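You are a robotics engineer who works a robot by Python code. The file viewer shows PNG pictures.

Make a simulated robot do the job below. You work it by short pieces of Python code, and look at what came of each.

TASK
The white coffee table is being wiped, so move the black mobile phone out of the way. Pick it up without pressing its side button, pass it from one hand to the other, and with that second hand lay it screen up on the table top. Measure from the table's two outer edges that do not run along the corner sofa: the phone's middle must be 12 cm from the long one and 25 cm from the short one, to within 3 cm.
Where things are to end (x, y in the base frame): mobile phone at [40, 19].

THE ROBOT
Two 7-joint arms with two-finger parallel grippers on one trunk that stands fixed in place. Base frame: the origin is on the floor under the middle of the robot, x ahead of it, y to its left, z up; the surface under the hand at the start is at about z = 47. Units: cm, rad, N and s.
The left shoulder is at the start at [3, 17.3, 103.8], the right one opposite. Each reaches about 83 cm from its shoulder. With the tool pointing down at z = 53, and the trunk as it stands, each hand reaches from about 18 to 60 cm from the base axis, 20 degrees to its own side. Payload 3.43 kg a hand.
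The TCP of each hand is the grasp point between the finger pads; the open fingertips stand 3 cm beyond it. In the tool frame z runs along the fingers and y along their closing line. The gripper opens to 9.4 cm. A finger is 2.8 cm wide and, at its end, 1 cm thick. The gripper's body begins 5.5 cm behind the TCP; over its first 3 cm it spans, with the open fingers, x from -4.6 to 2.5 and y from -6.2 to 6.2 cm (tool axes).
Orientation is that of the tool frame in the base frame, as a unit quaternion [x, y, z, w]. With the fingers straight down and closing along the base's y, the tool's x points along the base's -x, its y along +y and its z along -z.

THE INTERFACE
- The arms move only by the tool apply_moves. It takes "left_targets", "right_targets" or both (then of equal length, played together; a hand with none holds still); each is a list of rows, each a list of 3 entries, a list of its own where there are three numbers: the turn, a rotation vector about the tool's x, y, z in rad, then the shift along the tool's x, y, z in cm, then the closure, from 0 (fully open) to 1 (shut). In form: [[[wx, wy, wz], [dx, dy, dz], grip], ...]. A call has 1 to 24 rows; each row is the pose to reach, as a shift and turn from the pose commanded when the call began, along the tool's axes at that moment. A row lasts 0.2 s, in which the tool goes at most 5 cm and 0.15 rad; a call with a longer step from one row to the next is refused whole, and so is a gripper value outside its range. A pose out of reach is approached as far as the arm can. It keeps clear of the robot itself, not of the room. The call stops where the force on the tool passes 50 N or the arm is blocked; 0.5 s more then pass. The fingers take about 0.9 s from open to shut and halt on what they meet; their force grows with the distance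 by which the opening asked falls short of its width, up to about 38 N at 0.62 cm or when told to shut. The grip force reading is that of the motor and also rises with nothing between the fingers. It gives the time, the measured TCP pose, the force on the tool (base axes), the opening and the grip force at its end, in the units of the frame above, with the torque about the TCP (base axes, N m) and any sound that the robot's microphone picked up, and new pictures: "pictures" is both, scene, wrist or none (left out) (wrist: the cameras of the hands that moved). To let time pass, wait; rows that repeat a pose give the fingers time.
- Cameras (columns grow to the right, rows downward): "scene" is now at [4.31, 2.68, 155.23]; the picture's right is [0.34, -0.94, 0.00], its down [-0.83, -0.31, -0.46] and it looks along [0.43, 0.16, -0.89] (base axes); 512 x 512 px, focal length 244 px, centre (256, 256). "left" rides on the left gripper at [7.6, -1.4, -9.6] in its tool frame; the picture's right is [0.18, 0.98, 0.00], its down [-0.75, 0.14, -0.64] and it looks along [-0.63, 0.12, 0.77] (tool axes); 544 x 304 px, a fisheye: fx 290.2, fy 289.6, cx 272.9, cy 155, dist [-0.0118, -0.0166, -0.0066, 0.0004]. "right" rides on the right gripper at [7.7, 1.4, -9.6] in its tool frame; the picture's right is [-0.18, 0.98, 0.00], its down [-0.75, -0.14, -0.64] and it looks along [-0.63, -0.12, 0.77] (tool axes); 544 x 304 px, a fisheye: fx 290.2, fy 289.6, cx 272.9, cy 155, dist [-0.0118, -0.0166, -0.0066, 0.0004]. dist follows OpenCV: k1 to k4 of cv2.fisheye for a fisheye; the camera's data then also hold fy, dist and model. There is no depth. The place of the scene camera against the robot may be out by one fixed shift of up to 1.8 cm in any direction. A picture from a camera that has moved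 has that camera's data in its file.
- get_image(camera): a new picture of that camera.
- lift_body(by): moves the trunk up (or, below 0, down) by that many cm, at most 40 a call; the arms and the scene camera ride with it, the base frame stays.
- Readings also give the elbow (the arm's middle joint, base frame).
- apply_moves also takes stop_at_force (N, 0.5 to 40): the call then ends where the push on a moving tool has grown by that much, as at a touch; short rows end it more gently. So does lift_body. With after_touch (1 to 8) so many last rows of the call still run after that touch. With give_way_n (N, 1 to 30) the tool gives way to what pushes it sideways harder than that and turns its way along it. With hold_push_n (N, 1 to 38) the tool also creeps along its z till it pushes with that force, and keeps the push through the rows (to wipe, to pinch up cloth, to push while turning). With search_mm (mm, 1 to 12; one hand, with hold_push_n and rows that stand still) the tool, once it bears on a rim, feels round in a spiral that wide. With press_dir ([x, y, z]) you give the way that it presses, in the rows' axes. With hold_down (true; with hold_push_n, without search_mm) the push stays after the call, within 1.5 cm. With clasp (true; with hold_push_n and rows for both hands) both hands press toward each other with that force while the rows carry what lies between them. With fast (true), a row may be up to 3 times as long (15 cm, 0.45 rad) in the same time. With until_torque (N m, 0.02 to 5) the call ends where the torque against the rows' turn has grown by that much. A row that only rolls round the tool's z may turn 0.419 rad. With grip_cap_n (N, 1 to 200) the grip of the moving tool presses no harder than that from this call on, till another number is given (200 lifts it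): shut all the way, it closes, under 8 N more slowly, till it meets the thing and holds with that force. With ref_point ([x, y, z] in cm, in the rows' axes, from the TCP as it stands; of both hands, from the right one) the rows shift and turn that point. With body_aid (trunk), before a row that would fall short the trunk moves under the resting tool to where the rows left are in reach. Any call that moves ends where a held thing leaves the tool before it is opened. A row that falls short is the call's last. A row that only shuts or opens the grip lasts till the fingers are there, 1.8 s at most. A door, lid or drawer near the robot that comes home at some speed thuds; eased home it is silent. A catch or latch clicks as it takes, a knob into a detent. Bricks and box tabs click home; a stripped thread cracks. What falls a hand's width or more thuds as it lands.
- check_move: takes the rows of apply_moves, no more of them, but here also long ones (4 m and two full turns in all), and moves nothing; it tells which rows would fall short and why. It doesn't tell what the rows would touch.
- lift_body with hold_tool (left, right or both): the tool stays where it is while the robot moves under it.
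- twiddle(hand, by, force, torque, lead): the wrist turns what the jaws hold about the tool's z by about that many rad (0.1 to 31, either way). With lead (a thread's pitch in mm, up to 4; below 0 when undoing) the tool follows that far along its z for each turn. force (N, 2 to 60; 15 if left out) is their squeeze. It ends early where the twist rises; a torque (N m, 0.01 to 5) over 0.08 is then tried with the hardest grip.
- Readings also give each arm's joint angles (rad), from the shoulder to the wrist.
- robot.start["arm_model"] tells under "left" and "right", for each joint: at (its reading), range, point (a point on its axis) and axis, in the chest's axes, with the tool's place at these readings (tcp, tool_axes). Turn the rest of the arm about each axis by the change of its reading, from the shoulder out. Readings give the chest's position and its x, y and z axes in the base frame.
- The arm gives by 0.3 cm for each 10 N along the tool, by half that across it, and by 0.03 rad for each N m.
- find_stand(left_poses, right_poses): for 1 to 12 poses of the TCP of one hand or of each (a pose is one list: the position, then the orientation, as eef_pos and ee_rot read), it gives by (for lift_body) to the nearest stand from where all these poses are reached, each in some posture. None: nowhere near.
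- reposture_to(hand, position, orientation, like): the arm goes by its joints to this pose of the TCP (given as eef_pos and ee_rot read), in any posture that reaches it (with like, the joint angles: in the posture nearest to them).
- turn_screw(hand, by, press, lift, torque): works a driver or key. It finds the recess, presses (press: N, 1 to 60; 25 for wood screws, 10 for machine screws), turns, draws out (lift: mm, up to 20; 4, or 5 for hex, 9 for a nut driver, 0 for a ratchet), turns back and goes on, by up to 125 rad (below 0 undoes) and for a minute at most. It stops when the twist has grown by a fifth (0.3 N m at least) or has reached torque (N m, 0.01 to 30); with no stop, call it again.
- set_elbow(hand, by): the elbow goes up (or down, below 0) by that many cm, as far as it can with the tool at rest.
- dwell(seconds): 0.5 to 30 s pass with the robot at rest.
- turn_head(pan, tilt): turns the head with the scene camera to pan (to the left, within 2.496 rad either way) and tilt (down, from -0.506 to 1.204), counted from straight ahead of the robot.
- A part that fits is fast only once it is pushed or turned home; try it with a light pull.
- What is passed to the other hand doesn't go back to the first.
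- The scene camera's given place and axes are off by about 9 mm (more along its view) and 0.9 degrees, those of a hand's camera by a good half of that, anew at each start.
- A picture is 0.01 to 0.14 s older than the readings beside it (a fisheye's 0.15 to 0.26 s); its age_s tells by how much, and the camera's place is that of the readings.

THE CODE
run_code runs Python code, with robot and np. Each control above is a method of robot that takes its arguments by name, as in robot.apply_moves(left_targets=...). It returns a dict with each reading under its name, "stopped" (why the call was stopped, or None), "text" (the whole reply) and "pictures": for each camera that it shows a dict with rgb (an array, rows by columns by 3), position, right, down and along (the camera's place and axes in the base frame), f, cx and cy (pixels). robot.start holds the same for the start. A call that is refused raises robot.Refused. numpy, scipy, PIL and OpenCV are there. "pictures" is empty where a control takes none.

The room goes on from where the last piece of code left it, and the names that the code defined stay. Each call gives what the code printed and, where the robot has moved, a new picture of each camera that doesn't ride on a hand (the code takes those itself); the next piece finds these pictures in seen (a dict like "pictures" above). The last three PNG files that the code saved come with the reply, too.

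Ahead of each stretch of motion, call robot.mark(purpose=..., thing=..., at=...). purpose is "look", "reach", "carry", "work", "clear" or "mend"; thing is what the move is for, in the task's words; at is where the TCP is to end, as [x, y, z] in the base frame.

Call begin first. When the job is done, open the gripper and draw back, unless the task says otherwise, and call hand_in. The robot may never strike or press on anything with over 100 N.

Request:
begin()

```text
The code runs in /workdir/runs/start0.
t: 0.0
left_eef_pos: [40.01, 27.41, 72.62]
left_ee_rot: [0.0, 1.0, 0.0, 0.0]
left_contact_force: [-0.6, 0.1, 0.4]
left_torque: [0.03, 0.0, -0.05]
left_width: 9.39
left_grip_force: 0.1
left_joint angles: [0.058, 0.833, -0.347, 1.986, -0.312, 0.264, 0.014]
left_elbow: [29.2, 26.44, 120.87]
right_eef_pos: [46.08, -3.7, 75.08]
right_ee_rot: [0.001, 1.0, 0.0, 0.0]
right_contact_force: [0.2, 0.2, 0.4]
right_torque: [-0.03, 0.0, -0.05]
right_width: 9.4
right_grip_force: 0.0
right_joint angles: [-0.304, 1.03, -0.103, 1.717, -0.504, 0.541, 0.7]
right_elbow: [31.31, -14.08, 119.34]
trunk travel left (down, up): [-15.5, 25.5]
chest position: [-0.02, 0.13, 103.82]
chest axes: [[1.0, 0.0, 0.0], [0.0, 1.0, 0.0], [0.0, 0.0, 1.0]]
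head pan, tilt: [0.351, 1.093]
at 0 s; pictures: scene
```

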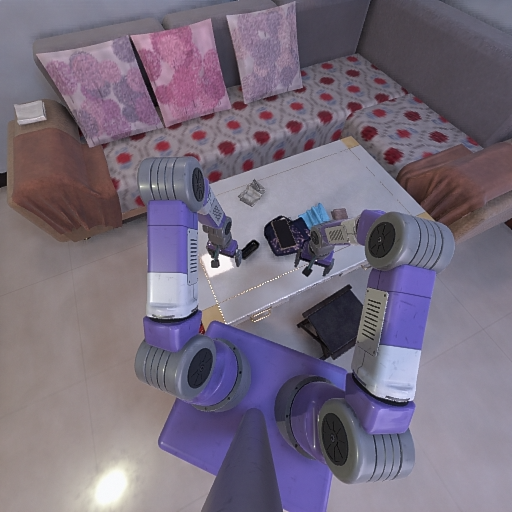

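```python
from PIL import Image
print(robot.start.keys())
for k,v in robot.start.items():
    if k not in('pictures',): print(k, v)
pics={}
for c in ['scene','left','right']:
    r=robot.get_image(camera=c)
    p=r['pictures'][c]; pics[c]=p
    print(c,{k:v for k,v in p.items() if k!='rgb'})
im=Image.fromarray(pics['scene']['rgb']); im.crop((180,120,440,350)).resize((1300,1150),Image.LANCZOS).save('s.png')
Image.fromarray(pics['left']['rgb']).resize((1088,608),Image.LANCZOS).save('l.png')
Image.fromarray(pics['right']['rgb']).resize((1088,608),Image.LANCZOS).save('r.png')
```

```text
dict_keys(['stopped', 'text', 't', 'left_eef_pos', 'left_ee_rot', 'left_contact_force', 'left_torque', 'left_width', 'left_grip_force', 'left_joint angles', 'left_elbow', 'right_eef_pos', 'right_ee_rot', 'right_contact_force', 'right_torque', 'right_width', 'right_grip_force', 'right_joint angles', 'right_elbow', 'trunk travel left (down, up)', 'chest position', 'chest axes', 'head pan, tilt', 'pictures', 'arm_model'])
stopped None
text t: 0.0
left_eef_pos: [40.01, 27.41, 72.62]
left_ee_rot: [0.0, 1.0, 0.0, 0.0]
left_contact_force: [-0.6, 0.1, 0.4]
left_torque: [0.03, 0.0, -0.05]
left_width: 9.39
left_grip_force: 0.1
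left_joint angles: [0.058, 0.833, -0.347, 1.986, -0.312, 0.264, 0.014]
left_elbow: [29.2, 26.44, 120.87]
right_eef_pos: [46.08, -3.7, 75.08]
right_ee_rot: [0.001, 1.0, 0.0, 0.0]
right_contact_force: [0.2, 0.2, 0.4]
right_torque: [-0.03, 0.0, -0.05]
right_width: 9.4
right_grip_force: 0.0
right_joint angles: [-0.304, 1.03, -0.103, 1.717, -0.504, 0.541, 0.7]
right_elbow: [31.31, -14.08, 119.34]
trunk travel left (down, up): [-15.5, 25.5]
chest position: [-0.02, 0.13, 103.82]
chest axes: [[1.0, 0.0, 0.0], [0.0, 1.0, 0.0], [0.0, 0.0, 1.0]]
head pan, tilt: [0.351, 1.093]
t 0.0
left_eef_pos [40.01, 27.41, 72.62]
left_ee_rot [0.0, 1.0, 0.0, 0.0]
left_contact_force [-0.6, 0.1, 0.4]
left_torque [0.03, 0.0, -0.05]
left_width 9.39
left_grip_force 0.1
left_joint angles [0.058, 0.833, -0.347, 1.986, -0.312, 0.264, 0.014]
left_elbow [29.2, 26.44, 120.87]
right_eef_pos [46.08, -3.7, 75.08]
right_ee_rot [0.001, 1.0, 0.0, 0.0]
right_contact_force [0.2, 0.2, 0.4]
right_torque [-0.03, 0.0, -0.05]
right_width 9.4
right_grip_force 0.0
right_joint angles [-0.304, 1.03, -0.103, 1.717, -0.504, 0.541, 0.7]
right_elbow [31.31, -14.08, 119.34]
trunk travel left (down, up) [-15.5, 25.5]
chest position [-0.02, 0.13, 103.82]
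chest axes [[1.0, 0.0, 0.0], [0.0, 1.0, 0.0], [0.0, 0.0, 1.0]]
head pan, tilt [0.351, 1.093]
arm_model {'left': {'at': [0.05742, 0.83305, -0.34802, 1.98636, -0.31189, 0.26424, 0.01379], 'range': [[-2.25147, 2.25147], [-1.46608, 2.05949], [-2.56563, 2.56563], [0.03491, 2.56563], [-2.86234, 2.86234], [-2.00713, 2.00713], [-3.00197, 3.00197]], 'point': [[3.0, 11.92, -14.85], [3.0, 17.34, 0.0], [10.15, 19.96, 5.97], [28.99, 26.48, 17.12], [34.75, 27.49, 8.81], [40.04, 27.41, -10.72], [40.04, 27.41, -17.72]], 'axis': [[0.0, 0.3429, 0.9394], [-0.0574, 0.9378, -0.3423], [-0.7388, -0.2705, -0.6173], [-0.283, 0.9558, -0.0802], [-0.2613, 0.0036, 0.9653], [0.0139, 0.9999, 0.0], [-0.0001, 0.0, 1.0]], 'slides': [False, False, False, False, False, False, False], 'tcp': [40.04, 27.41, -31.22], 'tool_axes': [[-1.0, 0.0001, -0.0001], [0.0001, 1.0, 0.0], [0.0001, 0.0, -1.0]]}, 'right': {'at': [-0.30421, 1.02974, -0.1021, 1.71775, -0.50423, 0.54105, 0.70058], 'range': [[-2.25147, 2.25147], [-1.46608, 2.05949], [-2.56563, 2.56563], [0.03491, 2.56563], [-2.86234, 2.86234], [-2.00713, 2.00713], [-3.00197, 3.00197]], 'point': [[3.0, -11.92, -14.85], [3.0, -17.34, 0.0], [10.91, -16.72, 5.53], [31.21, -14.04, 15.66], [38.1, -10.47, 9.1], [46.08, -3.75, -8.25], [46.08, -3.75, -15.25]], 'axis': [[0.0, 0.3429, -0.9394], [-0.2995, 0.8963, 0.3272], [0.8179, 0.0645, 0.5718], [-0.2478, 0.9363, 0.2487], [0.394, 0.3319, -0.8571], [-0.6446, 0.7645, -0.0002], [0.0002, -0.0001, -1.0]], 'slides': [False, False, False, False, False, False, False], 'tcp': [46.08, -3.76, -28.75], 'tool_axes': [[-1.0, 0.0001, -0.0002], [0.0001, 1.0, -0.0001], [0.0002, -0.0001, -1.0]]}}
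scene {'position': array([  4.31,   2.68, 155.23]), 'right': array([ 0.3438, -0.939 ,  0.    ]), 'down': array([-0.8335, -0.3052, -0.4606]), 'along': array([ 0.4326,  0.1584, -0.8876]), 'f': 244.1, 'cx': 256.0, 'cy': 256.0, 'age_s': 0.023}
left {'position': array([32.3 , 26.06, 82.24]), 'right': array([-1.848e-01,  9.828e-01, -4.000e-04]), 'down': array([0.7534, 0.142 , 0.642 ]), 'along': array([ 0.631 ,  0.1184, -0.7667]), 'f': 290.2, 'cx': 272.9, 'cy': 155.0, 'fy': 289.6, 'dist': array([-0.0118, -0.0166, -0.0066,  0.0004]), 'model': 'fisheye', 'age_s': 0.253}
right {'position': array([38.22, -2.16, 84.77]), 'right': array([1.847e-01, 9.828e-01, 8.000e-04]), 'down': array([ 0.7532, -0.142 ,  0.6422]), 'along': array([ 0.6313, -0.118 , -0.7665]), 'f': 290.2, 'cx': 272.9, 'cy': 155.0, 'fy': 289.6, 'dist': array([-0.0118, -0.0166, -0.0066,  0.0004]), 'model': 'fisheye', 'age_s': 0.201}
at 0 s; pictures: s.png, l.png, r.png
```

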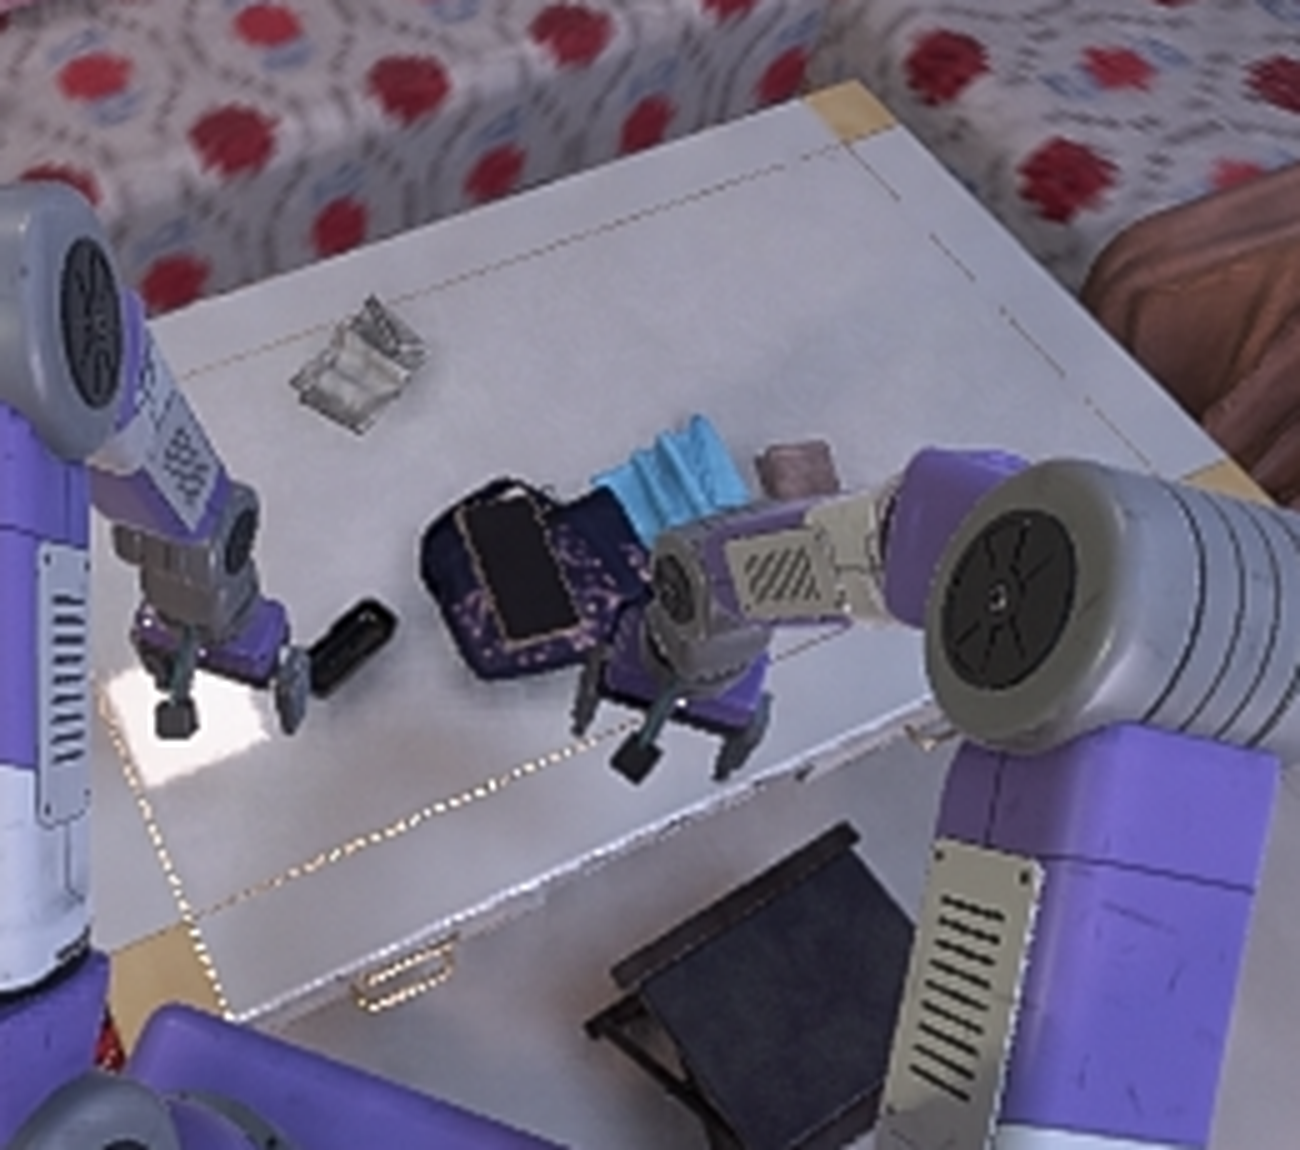

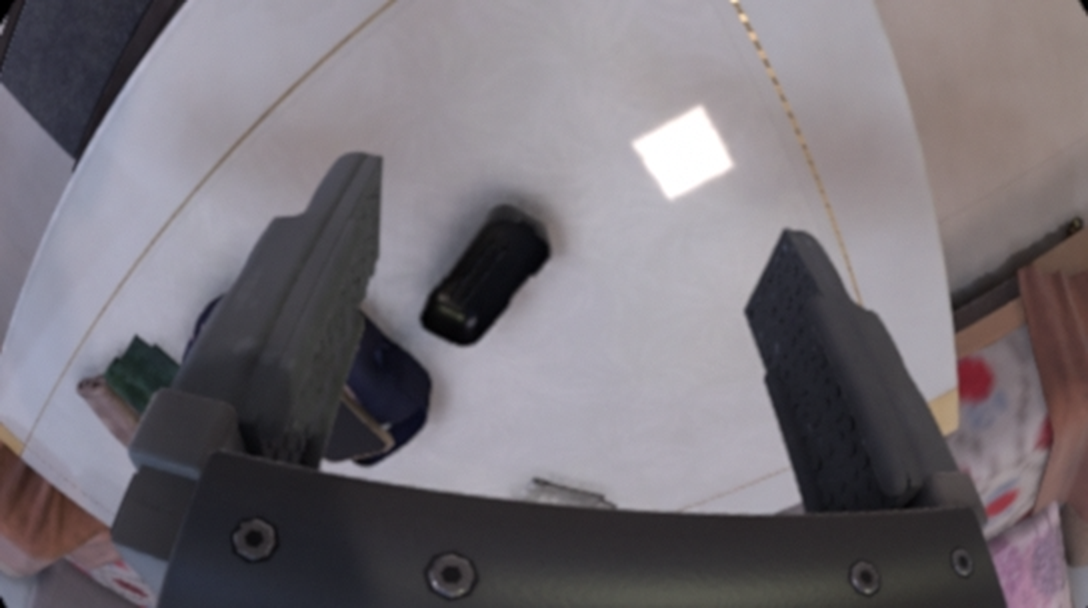

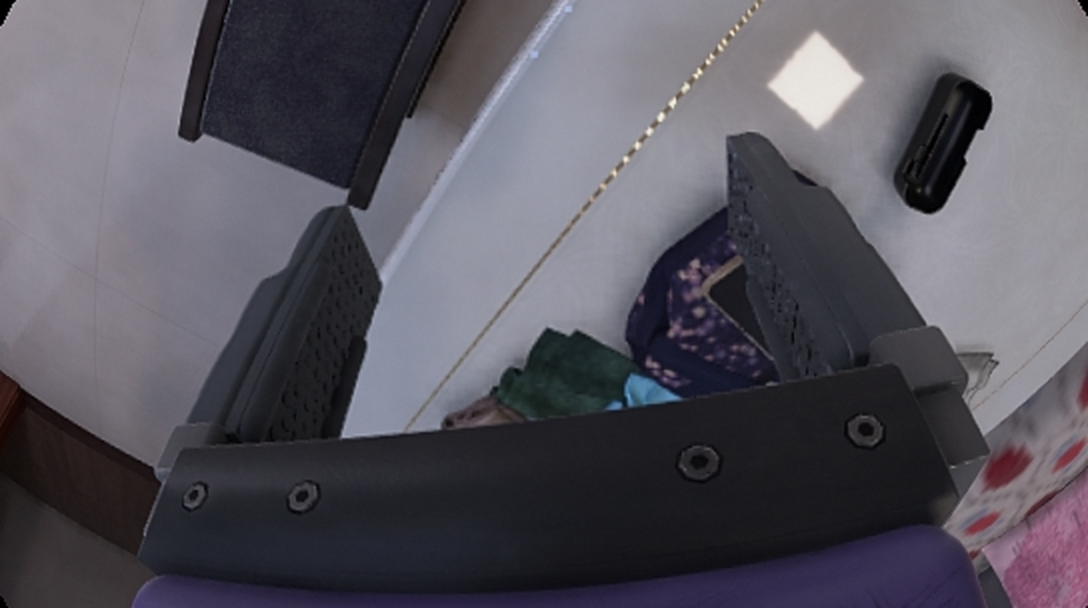

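```python
import cv2
from scipy.spatial.transform import Rotation as Rot
np.set_printoptions(precision=3,suppress=True)
def ray(p,u,v):
    if p.get('model')=='fisheye':
        K=np.array([[p['f'],0,p['cx']],[0,p['fy'],p['cy']],[0,0,1.]])
        x,y=cv2.fisheye.undistortPoints(np.array([[[u,v]]],float),K,np.array(p['dist'],float))[0,0]
    else:
        x,y=(u-p['cx'])/p['f'],(v-p['cy'])/p['f']
    d=x*np.array(p['right'])+y*np.array(p['down'])+np.array(p['along'])
    return np.array(p['position'],float),d/np.linalg.norm(d)
def onz(p,u,v,z):
    o,d=ray(p,u,v); return o+d*(z-o[2])/d[2]
def proj(p,P):
    P=np.atleast_2d(P)-np.array(p['position'])
    x=P@np.array(p['right']);y=P@np.array(p['down']);z=P@np.array(p['along'])
    if p.get('model')=='fisheye':
        r=np.hypot(x,y)+1e-9; th=np.arctan2(r,z); k=p['dist']
        td=th*(1+k[0]*th**2+k[1]*th**4+k[2]*th**6+k[3]*th**8)
        td=np.where(th>1.4,10,td)
        return np.stack([p['cx']+p['f']*td*x/r,p['cy']+p['fy']*td*y/r],-1)
    return np.stack([p['cx']+p['f']*x/z,p['cy']+p['f']*y/z],-1)
def tri(*obs):
    A=np.zeros((3,3));b=np.zeros(3);rs=[ray(*o) for o in obs]
    for o,d in rs:
        M=np.eye(3)-np.outer(d,d);A+=M;b+=M@o
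    X=np.linalg.solve(A,b)
    return X,[float(np.linalg.norm(np.cross(X-o,d)).round(2)) for o,d in rs]
def top(p,z,x0,x1,y0,y1,s=10,grid=10):
    # picture: up = +x, left = +y
    xs=np.arange(x1,x0,-1/s);ys=np.arange(y1,y0,-1/s)
    X,Y=np.meshgrid(xs,ys,indexing='ij')
    uv=proj(p,np.stack([X.ravel(),Y.ravel(),np.full(X.size,z)],-1)).reshape(X.shape+(2,)).astype(np.float32)
    o=cv2.remap(p['rgb'],uv[...,0],uv[...,1],cv2.INTER_CUBIC)
    if grid:
        for x in range(int(np.ceil(x0/grid))*grid,int(x1)+1,grid):
            r=int((x1-x)*s);cv2.line(o,(0,r),(o.shape[1],r),(0,255,0),1);cv2.putText(o,str(x),(2,r-2),0,0.5,(255,255,0),1)
        for y in range(int(np.ceil(y0/grid))*grid,int(y1)+1,grid):
            c=int((y1-y)*s);cv2.line(o,(c,0),(c,o.shape[0]),(0,255,0),1);cv2.putText(o,str(y),(c+2,14),0,0.5,(255,255,0),1)
    return o
def zoom(p,box,s,name,gamma=1.0):
    a=p['rgb'] if isinstance(p,dict) else p
    a=(255*(a/255.)**gamma).astype(np.uint8)
    Image.fromarray(a).crop(box).resize(((box[2]-box[0])*s,(box[3]-box[1])*s),Image.BICUBIC).save(name)
Image.fromarray(top(pics['scene'],47,10,130,-70,70,8)).save('a.png')
Image.fromarray(top(pics['left'],47,10,130,-70,70,8)).save('b.png')
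Image.fromarray(top(pics['right'],47,10,130,-70,70,8)).save('c.png')
```

```text
at 0 s; pictures: a.png, b.png, c.png
```

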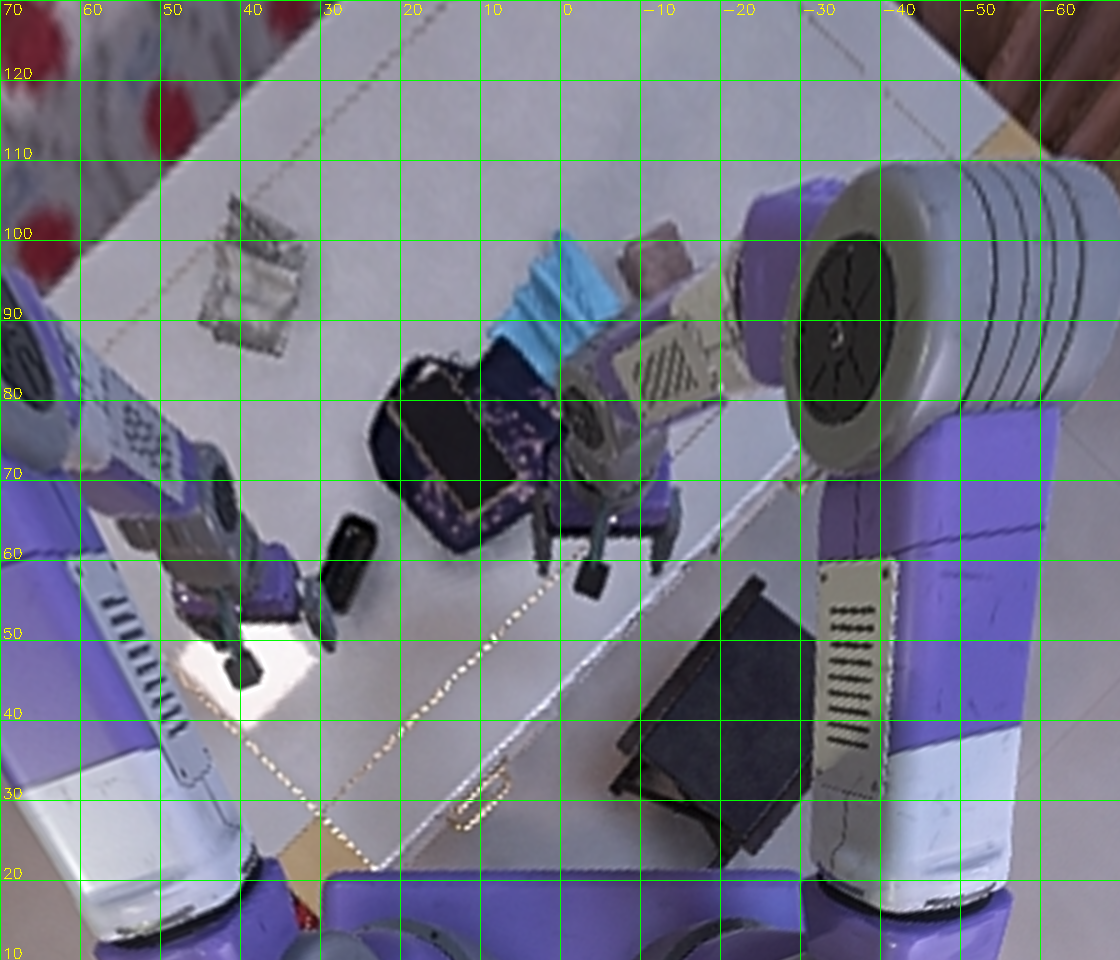

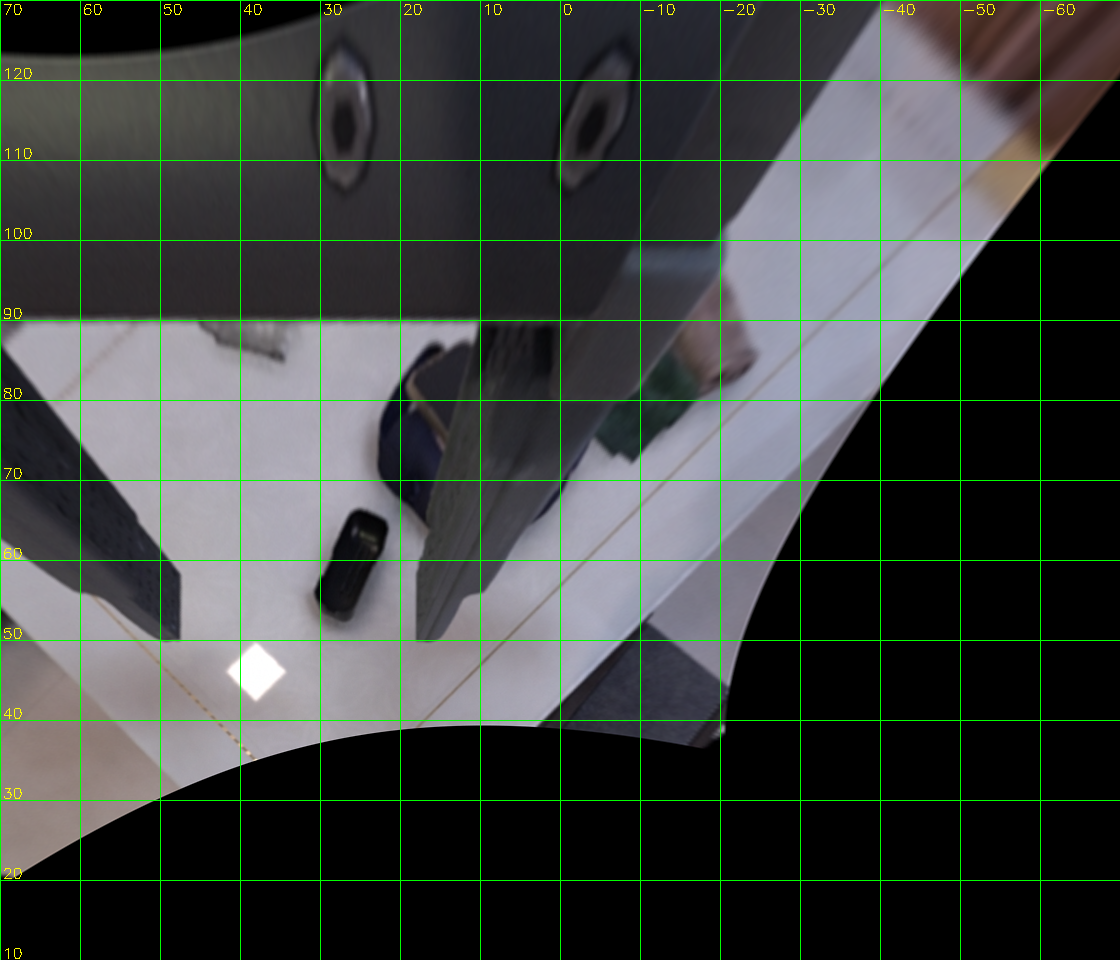

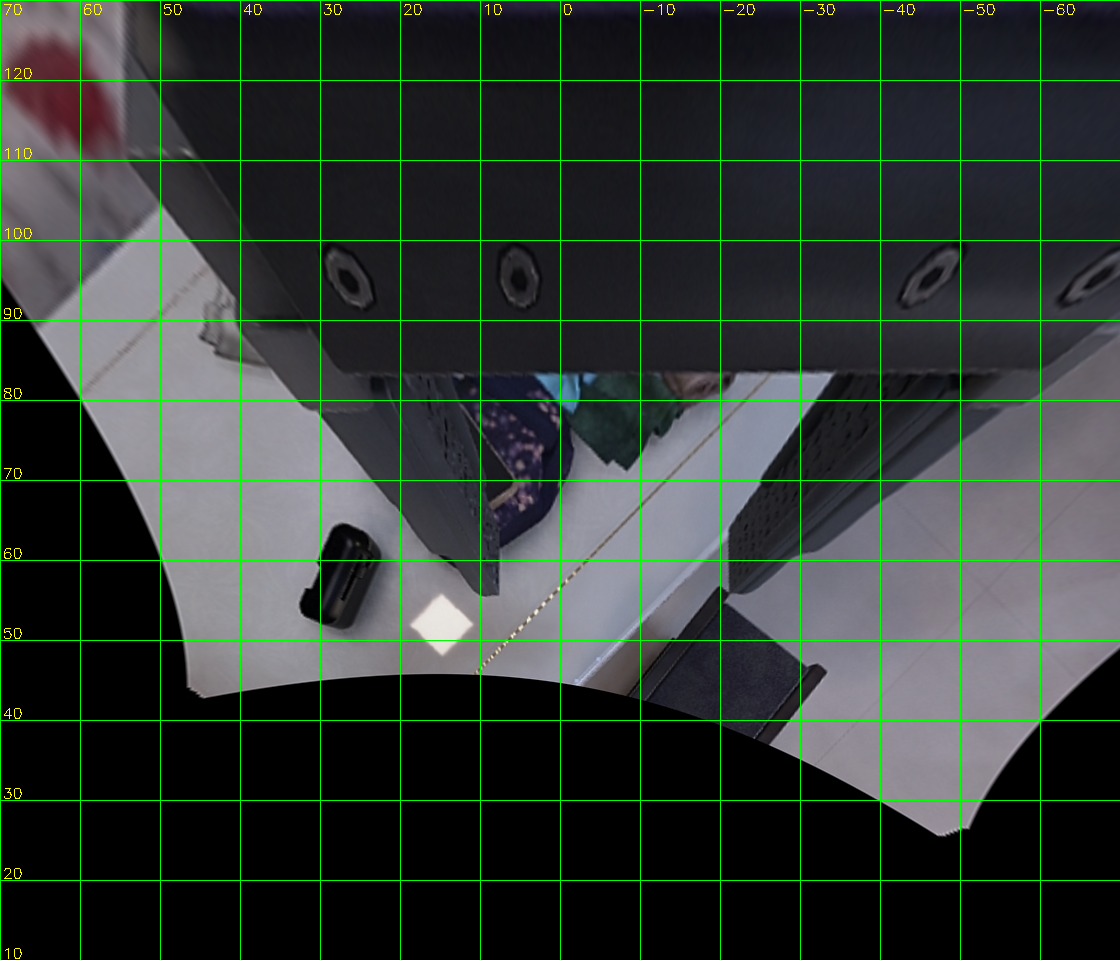

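```python
def avg(c,n=8):
    ps=[robot.get_image(camera=c)['pictures'][c] for i in range(n)]
    p=dict(ps[-1]); p['rgb']=np.mean([q['rgb'].astype(float) for q in ps],0).round().astype(np.uint8); return p
P0={c:avg(c) for c in ['scene','left','right']}
zoom(P0['right'],(420,20,520,120),9,'a.png',0.5)
zoom(P0['left'],(150,85,300,245),6,'b.png',0.5)
zoom(P0['scene'],(230,200,320,270),12,'c.png',0.6)
```

```text
at 0 s; pictures: a.png, b.png, c.png
```

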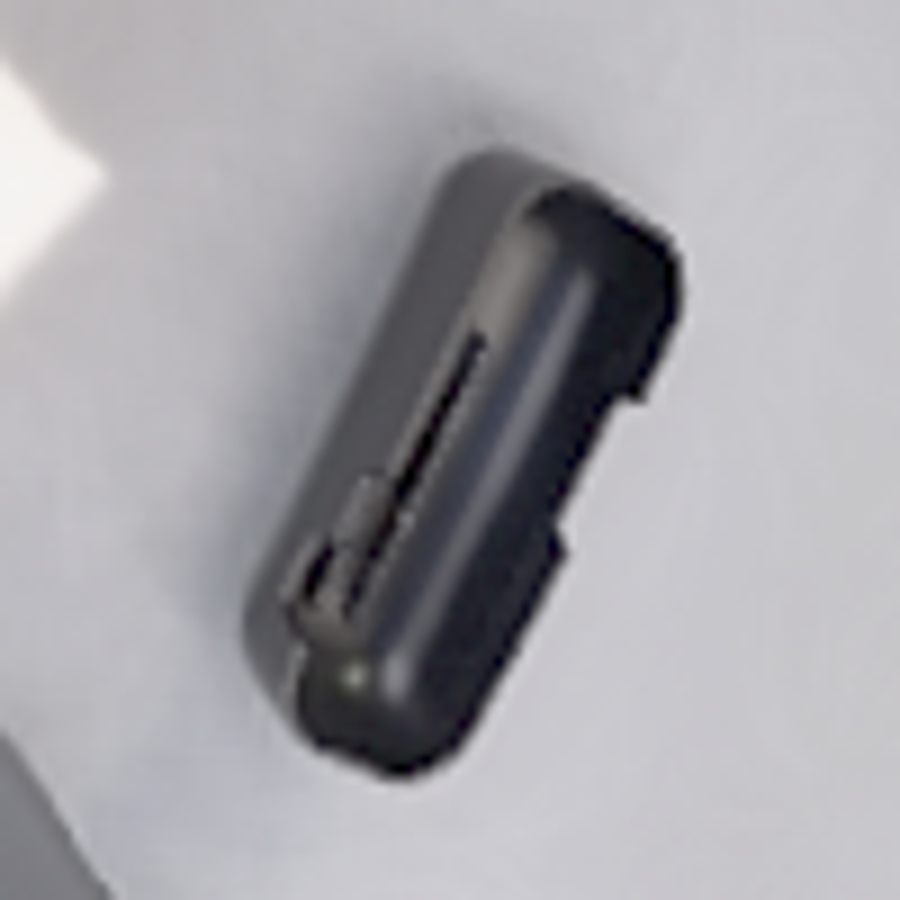

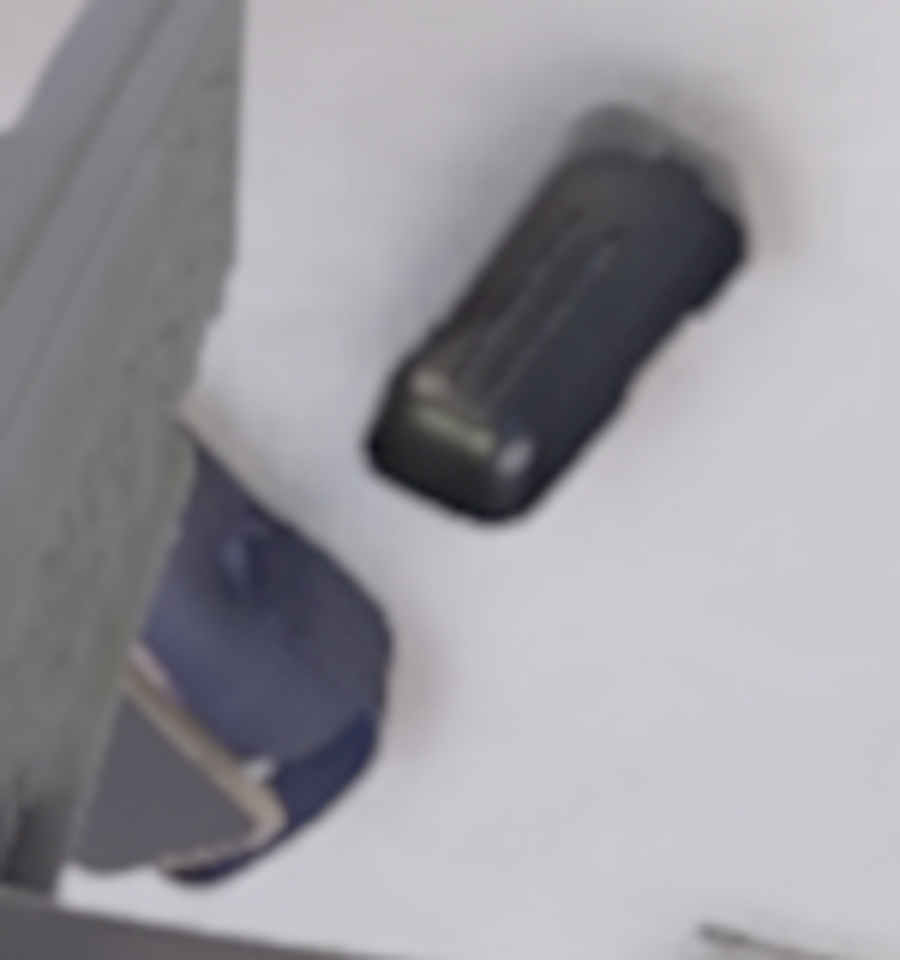

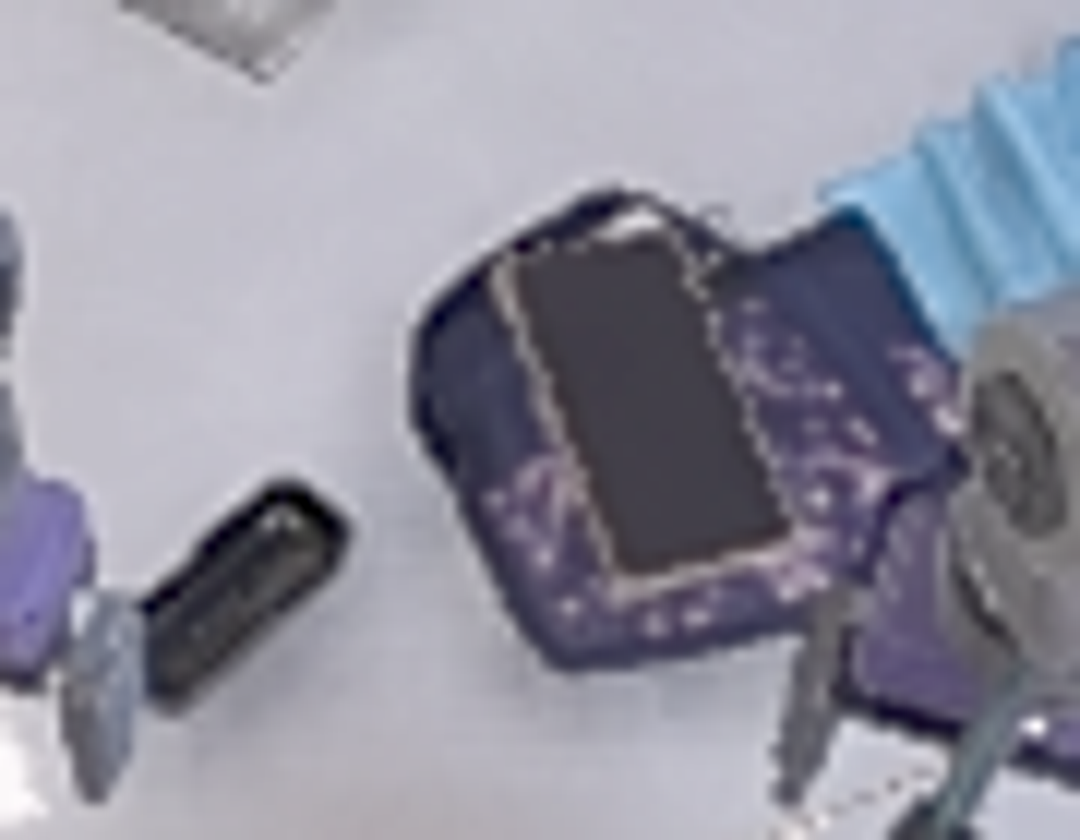

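```python
S,L,R=P0['scene'],P0['left'],P0['right']
zoom(R,(320,90,420,200),9,'a.png',0.6)
print('A',tri((S,271.0,221.3),(L,195,221.5)))
print('C',tri((S,296,243.8),(R,353.5,145)))
for z in (50,52,54):
    Q=np.array([onz(S,*uv,z) for uv in [(270.3,221),(286.2,218),(296.8,244.3),(281,249.3)]])
    print(z,Q,np.linalg.norm(Q-np.roll(Q,1,0),axis=1),Q.mean(0))
# ashtray corner for calibration
print(tri((S,251.6,206.3),(L,267,240)))
```

```text
A (array([75.94 , 20.319, 51.72 ]), [0.57, 0.57])
C (array([70.414,  5.56 , 46.745]), [0.57, 0.57])
50 [[77.607 21.528 50.   ]
 [82.325 14.254 50.   ]
 [68.749  4.635 50.   ]
 [63.324 11.172 50.   ]] [17.642  8.67  16.639  8.495] [73.002 12.897 50.   ]
52 [[76.214 21.17  52.   ]
 [80.843 14.034 52.   ]
 [67.524  4.598 52.   ]
 [62.203 11.01  52.   ]] [17.307  8.505 16.322  8.333] [71.696 12.703 52.   ]
54 [[74.821 20.812 54.   ]
 [79.36  13.814 54.   ]
 [66.3    4.561 54.   ]
 [61.081 10.849 54.   ]] [16.972  8.341 16.006  8.172] [70.39  12.509 54.   ]
(array([85.551, 34.897, 46.977]), [0.16, 0.16])
at 0 s; pictures: a.png
```

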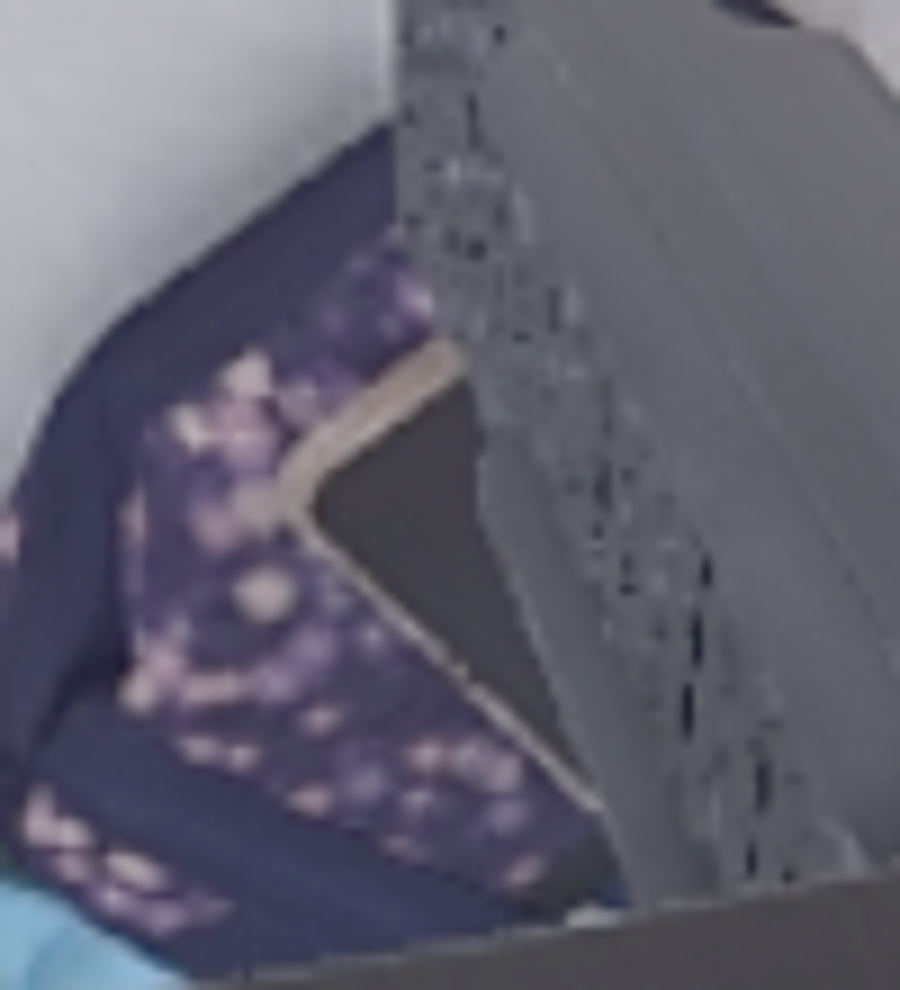

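```python
def ori(h,t,roll=0):
    h,t=np.radians([h,t])
    z=np.array([np.sin(t)*np.cos(h),np.sin(t)*np.sin(h),-np.cos(t)]);y=np.array([-np.sin(h),np.cos(h),0]);x=np.cross(y,z)
    return Rot.from_matrix(np.stack([x,y,z],1))*Rot.from_rotvec([0,0,np.radians(roll)])
def pose(p,R): return [float(v) for v in p]+[float(v) for v in R.as_quat()]
c0=np.array([71.7,12.7,51.5]);a0=np.array([np.cos(np.radians(35.7)),np.sin(np.radians(35.7)),0])
for s in (-5,0):
  for t in (20,25,30,35,40):
    Rg=ori(35.7,t);p=c0+s*a0-2.5*Rg.as_matrix()[:,2]
    r=robot.find_stand(right_poses=[pose(p,Rg)])
    print(s,t,p,r['text'])
```

```text
-5 20 [66.945  9.283 53.849] by: None
-5 25 [66.782  9.166 53.766] by: None
-5 30 [66.624  9.053 53.665] by: None
-5 35 [66.475  8.946 53.548] by: None
-5 40 [66.335  8.845 53.415] by: None
0 20 [71.006 12.201 53.849] by: None
0 25 [70.842 12.083 53.766] by: None
0 30 [70.685 11.971 53.665] by: None
0 35 [70.536 11.863 53.548] by: None
0 40 [70.395 11.762 53.415] by: None
at 0 s; pictures: scene
```

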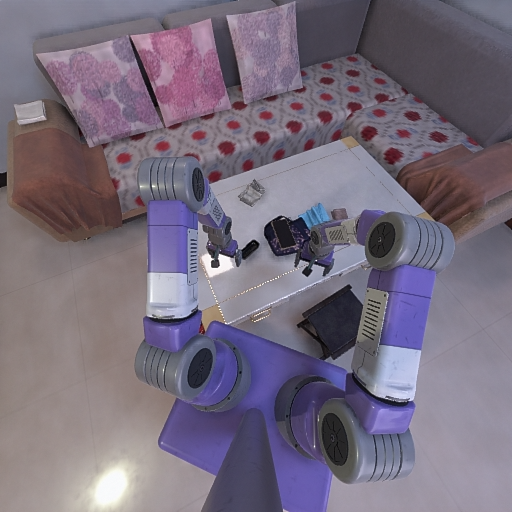

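```python
from scipy.optimize import least_squares
AM=robot.start['arm_model']
def fk(hand,q,chest=(-0.02,0.13,103.82)):
    m=AM[hand];Rr=np.eye(3);t=np.zeros(3);pts=[]
    for i in range(7):
        p=np.array(m['point'][i]);a=np.array(m['axis'][i]);a=a/np.linalg.norm(a)
        pts.append(Rr@p+t)
        Ri=Rot.from_rotvec(a*(q[i]-m['at'][i])).as_matrix()
        t=Rr@(p-Ri@p)+t;Rr=Rr@Ri
    return Rr@np.array(m['tcp'])+t+chest,Rr@np.array(m['tool_axes']).T,np.array(pts)+chest
for h in ('left','right'):
    q=np.array(AM[h]['at'])
    for q4 in (0.035,0.2,0.4,0.6,1):
        q[3]=q4;_,_,pts=fk(h,q);print(h,q4,np.linalg.norm(pts[5]-pts[1]))
print(robot.find_stand(right_poses=[robot.start['right_eef_pos']+robot.start['right_ee_rot']])['text'])
for hand in ('left','right'):
  for s in (-5,0):
    for t in (0,15,30,45,60):
        Rg=ori(35.7,t);p=c0+s*a0-2.5*Rg.as_matrix()[:,2]
        r=robot.find_stand(**{hand+'_poses':[pose(p,Rg)]})
        w=p-20.5*Rg.as_matrix()[:,2];sh=np.array([3,17.3 if hand=='left' else -17.3,103.8])
        print(hand,s,t,p,r['text'],np.linalg.norm(w-sh).round(1),np.linalg.norm(w-sh+[0,0,15.5]).round(1))
```

```text
left 0.035 62.11262638648523
left 0.2 62.39725352501368
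left 0.4 62.17413288001891
left 0.6 61.33077837739931
left 1 57.8233890485385
right 0.035 62.120775664084036
right 0.2 62.405368756701755
right 0.4 62.182122829969984
right 0.6 61.33855206975009
right 1 57.83046457506773
by: 0.0
left -5 0 [67.64   9.782 54.   ] by: None 71.4 66.5
left -5 15 [67.114  9.405 53.915] by: None 67.8 62.5
left -5 30 [66.624  9.053 53.665] by: None 65.6 59.5
left -5 45 [66.204  8.751 53.268] by: None 65.1 57.9
left -5 60 [65.881  8.519 52.75 ] by: None 66.2 57.9
left 0 0 [71.7 12.7 54. ] by: None 74.8 70.2
left 0 15 [71.175 12.322 53.915] by: None 71.1 66.0
left 0 30 [70.685 11.971 53.665] by: None 68.6 62.7
left 0 45 [70.264 11.668 53.268] by: None 67.7 60.8
left 0 60 [69.942 11.437 52.75 ] by: None 68.5 60.5
right -5 0 [67.64   9.782 54.   ] by: None 76.0 71.4
right -5 15 [67.114  9.405 53.915] by: None 71.0 65.9
right -5 30 [66.624  9.053 53.665] by: None 67.2 61.3
right -5 45 [66.204  8.751 53.268] by: None 65.2 58.1
right -5 60 [65.881  8.519 52.75 ] by: None 65.2 56.8
right 0 0 [71.7 12.7 54. ] by: None 80.5 76.2
right 0 15 [71.175 12.322 53.915] by: None 75.4 70.7
right 0 30 [70.685 11.971 53.665] by: None 71.5 66.0
right 0 45 [70.264 11.668 53.268] by: None 69.3 62.6
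right 0 60 [69.942 11.437 52.75 ] by: None 69.0 61.1
at 0 s; pictures: scene
```

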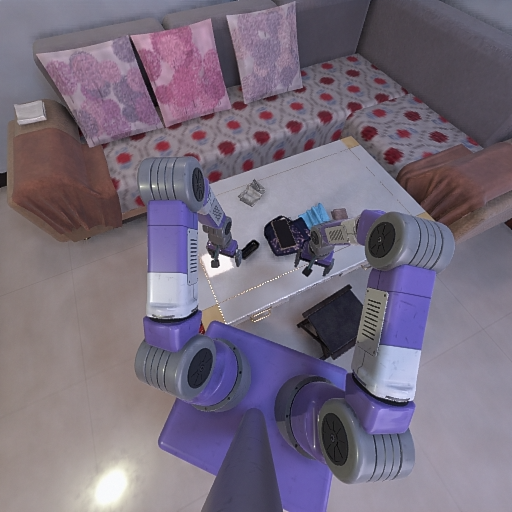

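```python
st=robot.start
cmd={h:(np.array(st[h+'_eef_pos']),Rot.from_quat(st[h+'_ee_rot'])) for h in ('left','right')}
def rel(hand,p,R,g):
    p0,R0=cmd[hand]
    return [[float(v) for v in (R0.inv()*R).as_rotvec()],[float(v) for v in R0.inv().apply(np.array(p)-p0)],float(g)]
for x in (50,54,56,58,60,62,64):
    print(x,robot.find_stand(left_poses=[pose([x,17,53],ori(0,0))])['text'])
for x in (60,62,64,66,68,70,72):
    print(x,robot.find_stand(left_poses=[pose([x,17,53],ori(0,40))])['text'],robot.find_stand(left_poses=[pose([x,17,53],ori(0,40,170))])['text'])
for hand in ('right','left'):
  for t in (30,45):
    Rg=ori(35.7,t);p=c0-5*a0-2.5*Rg.as_matrix()[:,2]
    print(hand,t,robot.check_move(**{hand+'_targets':[rel(hand,p,Rg,0)]})['text'])
```

```text
50 by: -10.0
54 by: -10.0
56 by: -10.0
58 by: -10.0
60 by: None
62 by: None
64 by: None
60 by: -10.0 by: -10.0
62 by: -10.0 by: -10.0
64 by: -10.0 by: -10.0
66 by: -10.0 by: -10.0
68 by: -10.0 by: -10.0
70 by: None by: None
72 by: None by: None
right 30 right hand would fall short: row 1 (row 1: the arm is stretched; short by 6.4 cm and 0.175 rad; the last pose is in reach with the trunk moved by -15.0 cm; with body_aid the robot looks for a place from which the rows are in reach)
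right 45 right hand would fall short: row 1 (row 1: joint 2 at its end (1 is at the shoulder); short by 3.4 cm and 0.105 rad; the last pose is in reach with the trunk moved by -10.0 cm; with body_aid the robot looks for a place from which the rows are in reach)
left 30 left hand would fall short: row 1 (row 1: the arm is stretched; short by 3.6 cm and 0.07 rad; the last pose is in reach with the trunk moved by -10.0 cm; with body_aid the robot looks for a place from which the rows are in reach)
left 45 left hand would fall short: row 1 (row 1: the arm would meet the other arm; short by 4.5 cm and 0.122 rad; no clear posture reaches the last pose from here; with body_aid the robot looks for a place from which the rows are in reach)
at 0 s; pictures: scene
```

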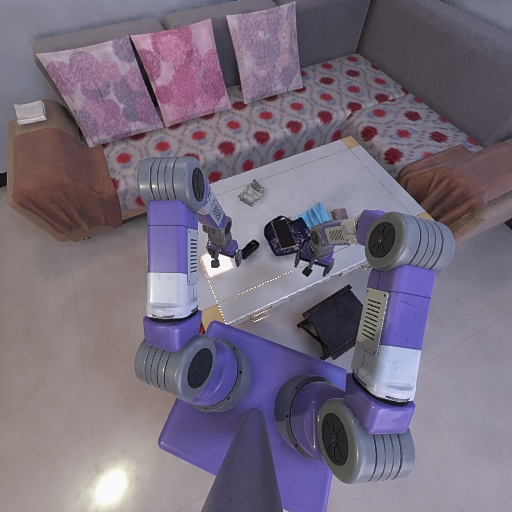

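```python
box=(140,290,380,512);s=5
a=np.array(Image.fromarray(S['rgb']).crop(box).resize(((box[2]-box[0])*s,(box[3]-box[1])*s),Image.BICUBIC))
for sg in (1,-1):
    for d in (0,5,10,15,20,25):
        P=np.array([3,sg*11.92+.13,88.97])-d*np.array([0,sg*.3429,.9394])
        uv=((proj(S,P)[0]+.5-box[:2])*s).astype(int)
        cv2.circle(a,tuple(uv),3,(255,255,0),-1);cv2.putText(a,'%d'%P[2],tuple(uv),0,0.45,(255,255,255),1)
Image.fromarray(a).save('a.png')
for z in (60,70,75,80):
    print(z,[onz(S,*uv,z)[:2] for uv in [(212,319),(157,445),(345,372)]])
```

```text
60 [array([19.024, 26.229]), array([-22.646,  25.865]), array([ 18.24 , -25.635])]
70 [array([17.479, 23.756]), array([-19.815,  23.43 ]), array([ 16.778, -22.662])]
75 [array([16.706, 22.52 ]), array([-18.4  ,  22.213]), array([ 16.046, -21.175])]
80 [array([15.934, 21.283]), array([-16.985,  20.996]), array([ 15.315, -19.689])]
at 0 s; pictures: a.png
```

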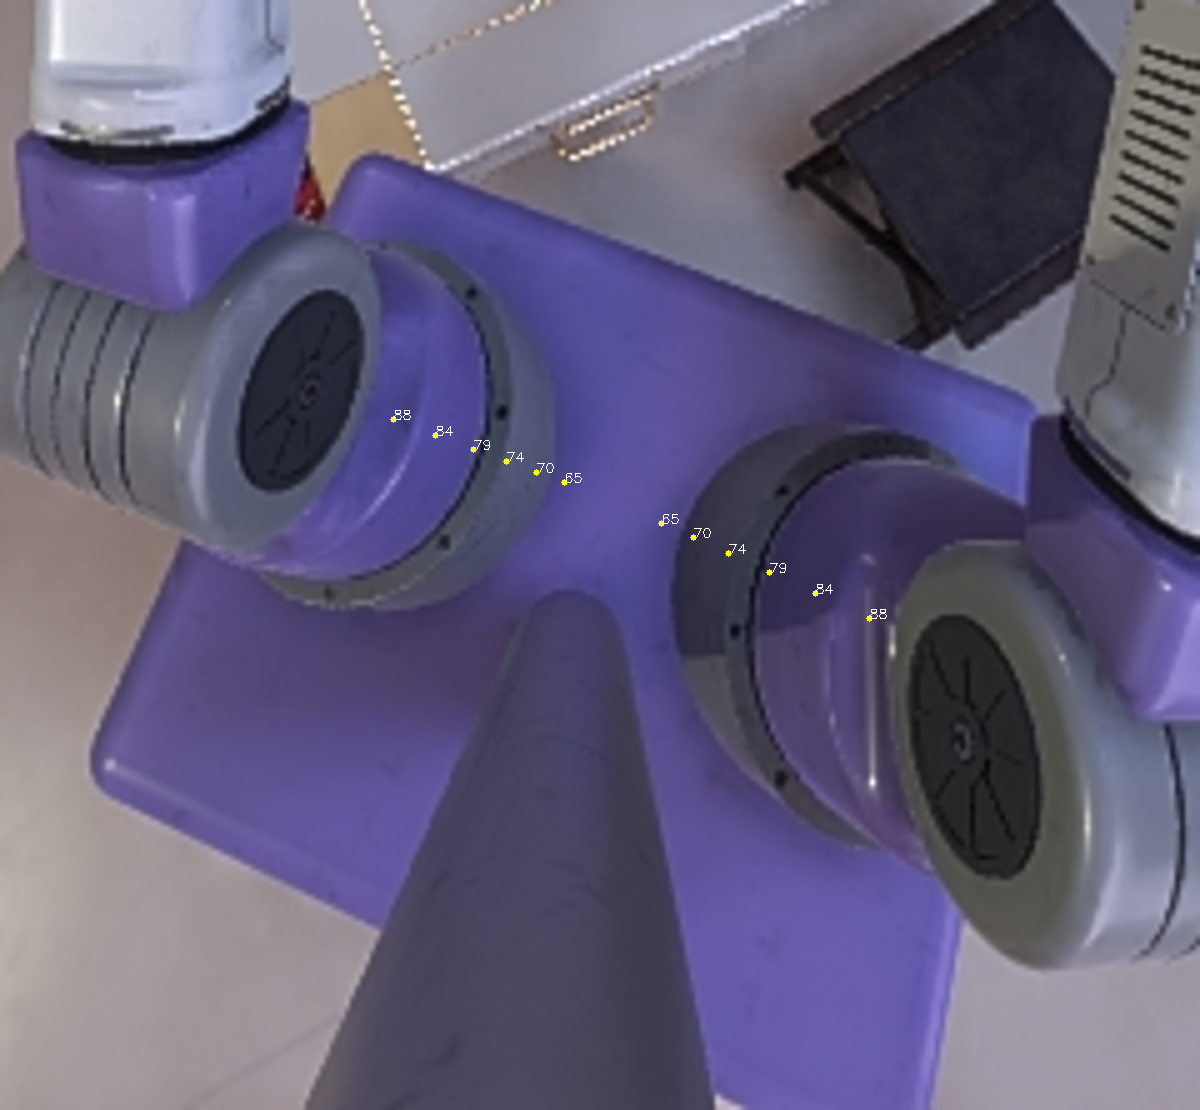

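```python
mount={}
for h in ('left','right'):
    p0,R0=cmd[h];c=P0[h]
    mount[h]={k:R0.inv().apply(np.array(c[k])-(p0 if k=='position' else 0)) for k in ('position','right','down','along')}
print(mount)
def camat(h,p,R):
    c={k:v for k,v in P0[h].items()}
    for k in ('right','down','along'): c[k]=R.apply(mount[h][k])
    c['position']=np.array(p)+R.apply(mount[h]['position']);return c
Q=np.array([onz(S,*uv,52) for uv in [(270.3,221),(286.2,218),(296.8,244.3),(281,249.3)]])
for back,z,t in [(18,76,15),(18,76,20),(18,62,20),(16,76,20),(16,62,20),(16,62,25),(12,59,35),(9,57,35)]:
    p=c0-back*a0;p[2]=z
    print(back,z,t,p,proj(camat('right',p,ori(35.7,t)),Q).round(0).tolist())
def path(hand,way,n=None,g=None,vmax=3.2,wmax=0.11,ease=True):
    # way: list of (p,R,g); smooth path from the commanded pose
    from scipy.spatial.transform import RotationSpline,Slerp
    from scipy.interpolate import PchipInterpolator
    ps=[cmd[hand][0]]+[np.array(w[0],float) for w in way];Rs=[cmd[hand][1]]+[w[1] for w in way];gs=[grip[hand]]+[w[2] for w in way]
    d=[max(np.linalg.norm(ps[i+1]-ps[i])/vmax,(Rs[i].inv()*Rs[i+1]).magnitude()/wmax,0.5) for i in range(len(way))]
    T=np.r_[0,np.cumsum(d)]
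    if n is None: n=int(min(24,max(2,np.ceil(T[-1]*1.25+1))))
    u=np.arange(1,n+1)/n
    if ease: u=0.5*u+0.5*(3*u**2-2*u**3)
    u=np.clip(u*T[-1],0,T[-1])
    Pp=PchipInterpolator(T,np.array(ps))(u);Rr=Slerp(T,Rot.concatenate(Rs))(u);G=np.interp(u,T,gs)
    return [rel(hand,Pp[i],Rr[i],G[i]) for i in range(n)]
grip={'left':0.,'right':0.}
def show(r):
    print('t',r['t'],'stopped',r['stopped'])
    for h in ('left','right'):
        if h+'_eef_pos' in r:
            M=Rot.from_quat(r[h+'_ee_rot']).as_matrix()
            print(h,r[h+'_eef_pos'],'z',M[:,2],'y',M[:,1],'F',r[h+'_contact_force'],'T',r[h+'_torque'],'w',r[h+'_width'],'gf',r[h+'_grip_force'],'q',r[h+'_joint angles'],'elb',r[h+'_elbow'])
    print('chest',r.get('chest position'),[ (k,r[k]) for k in r if k not in robot.start])
def go(left=None,right=None,n=None,vmax=3.2,wmax=0.11,ease=True,**kw):
    global last
    ways={h:w for h,w in (('left',left),('right',right)) if w}
    if n is None: n=max(len(path(h,w,vmax=vmax,wmax=wmax)) for h,w in ways.items())
    rows={h+'_targets':path(h,w,n,vmax=vmax,wmax=wmax,ease=ease) for h,w in ways.items()}
    r=robot.apply_moves(**rows,**kw);last=r
    for h,w in ways.items():
        if r['stopped']: cmd[h]=(np.array(r[h+'_eef_pos']),Rot.from_quat(r[h+'_ee_rot']))
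        else: cmd[h]=(np.array(w[-1][0],float),w[-1][1])
        grip[h]=w[-1][2]
    show(r);return r
def chk(left=None,right=None,n=None):
    ways={h:w for h,w in (('left',left),('right',right)) if w}
    if n is None: n=max(len(path(h,w)) for h,w in ways.items())
    print(n,robot.check_move(**{h+'_targets':path(h,w,n) for h,w in ways.items()})['text'])
p=c0-18*a0;p[2]=76
chk(right=[(p,ori(35.7,22),0)])
```

```text
{'left': {'position': array([ 7.71, -1.35, -9.62]), 'right': array([0.185, 0.983, 0.   ]), 'down': array([-0.753,  0.142, -0.642]), 'along': array([-0.631,  0.118,  0.767])}, 'right': {'position': array([ 7.863,  1.524, -9.69 ]), 'right': array([-0.183,  0.983, -0.001]), 'down': array([-0.753, -0.14 , -0.642]), 'along': array([-0.632, -0.117,  0.766])}}
18 76 15 [57.082  2.196 76.   ] [[319.0, 123.0], [268.0, 129.0], [245.0, 48.0], [309.0, 34.0]]
18 76 20 [57.082  2.196 76.   ] [[316.0, 104.0], [265.0, 111.0], [241.0, 32.0], [307.0, 17.0]]
18 62 20 [57.082  2.196 62.   ] [[330.0, 181.0], [270.0, 188.0], [240.0, 119.0], [329.0, 102.0]]
16 76 20 [58.707  3.363 76.   ] [[316.0, 97.0], [263.0, 103.0], [237.0, 19.0], [305.0, 3.0]]
16 62 20 [58.707  3.363 62.   ] [[330.0, 175.0], [267.0, 183.0], [234.0, 106.0], [329.0, 86.0]]
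16 62 25 [58.707  3.363 62.   ] [[328.0, 158.0], [265.0, 166.0], [231.0, 94.0], [327.0, 74.0]]
12 59 35 [61.955  5.698 59.   ] [[328.0, 136.0], [256.0, 145.0], [209.0, 77.0], [333.0, 51.0]]
9 57 35 [64.391  7.448 57.   ] [[332.0, 145.0], [252.0, 155.0], [191.0, 81.0], [343.0, 49.0]]
10 every row is in reach
at 0 s; pictures: scene
```

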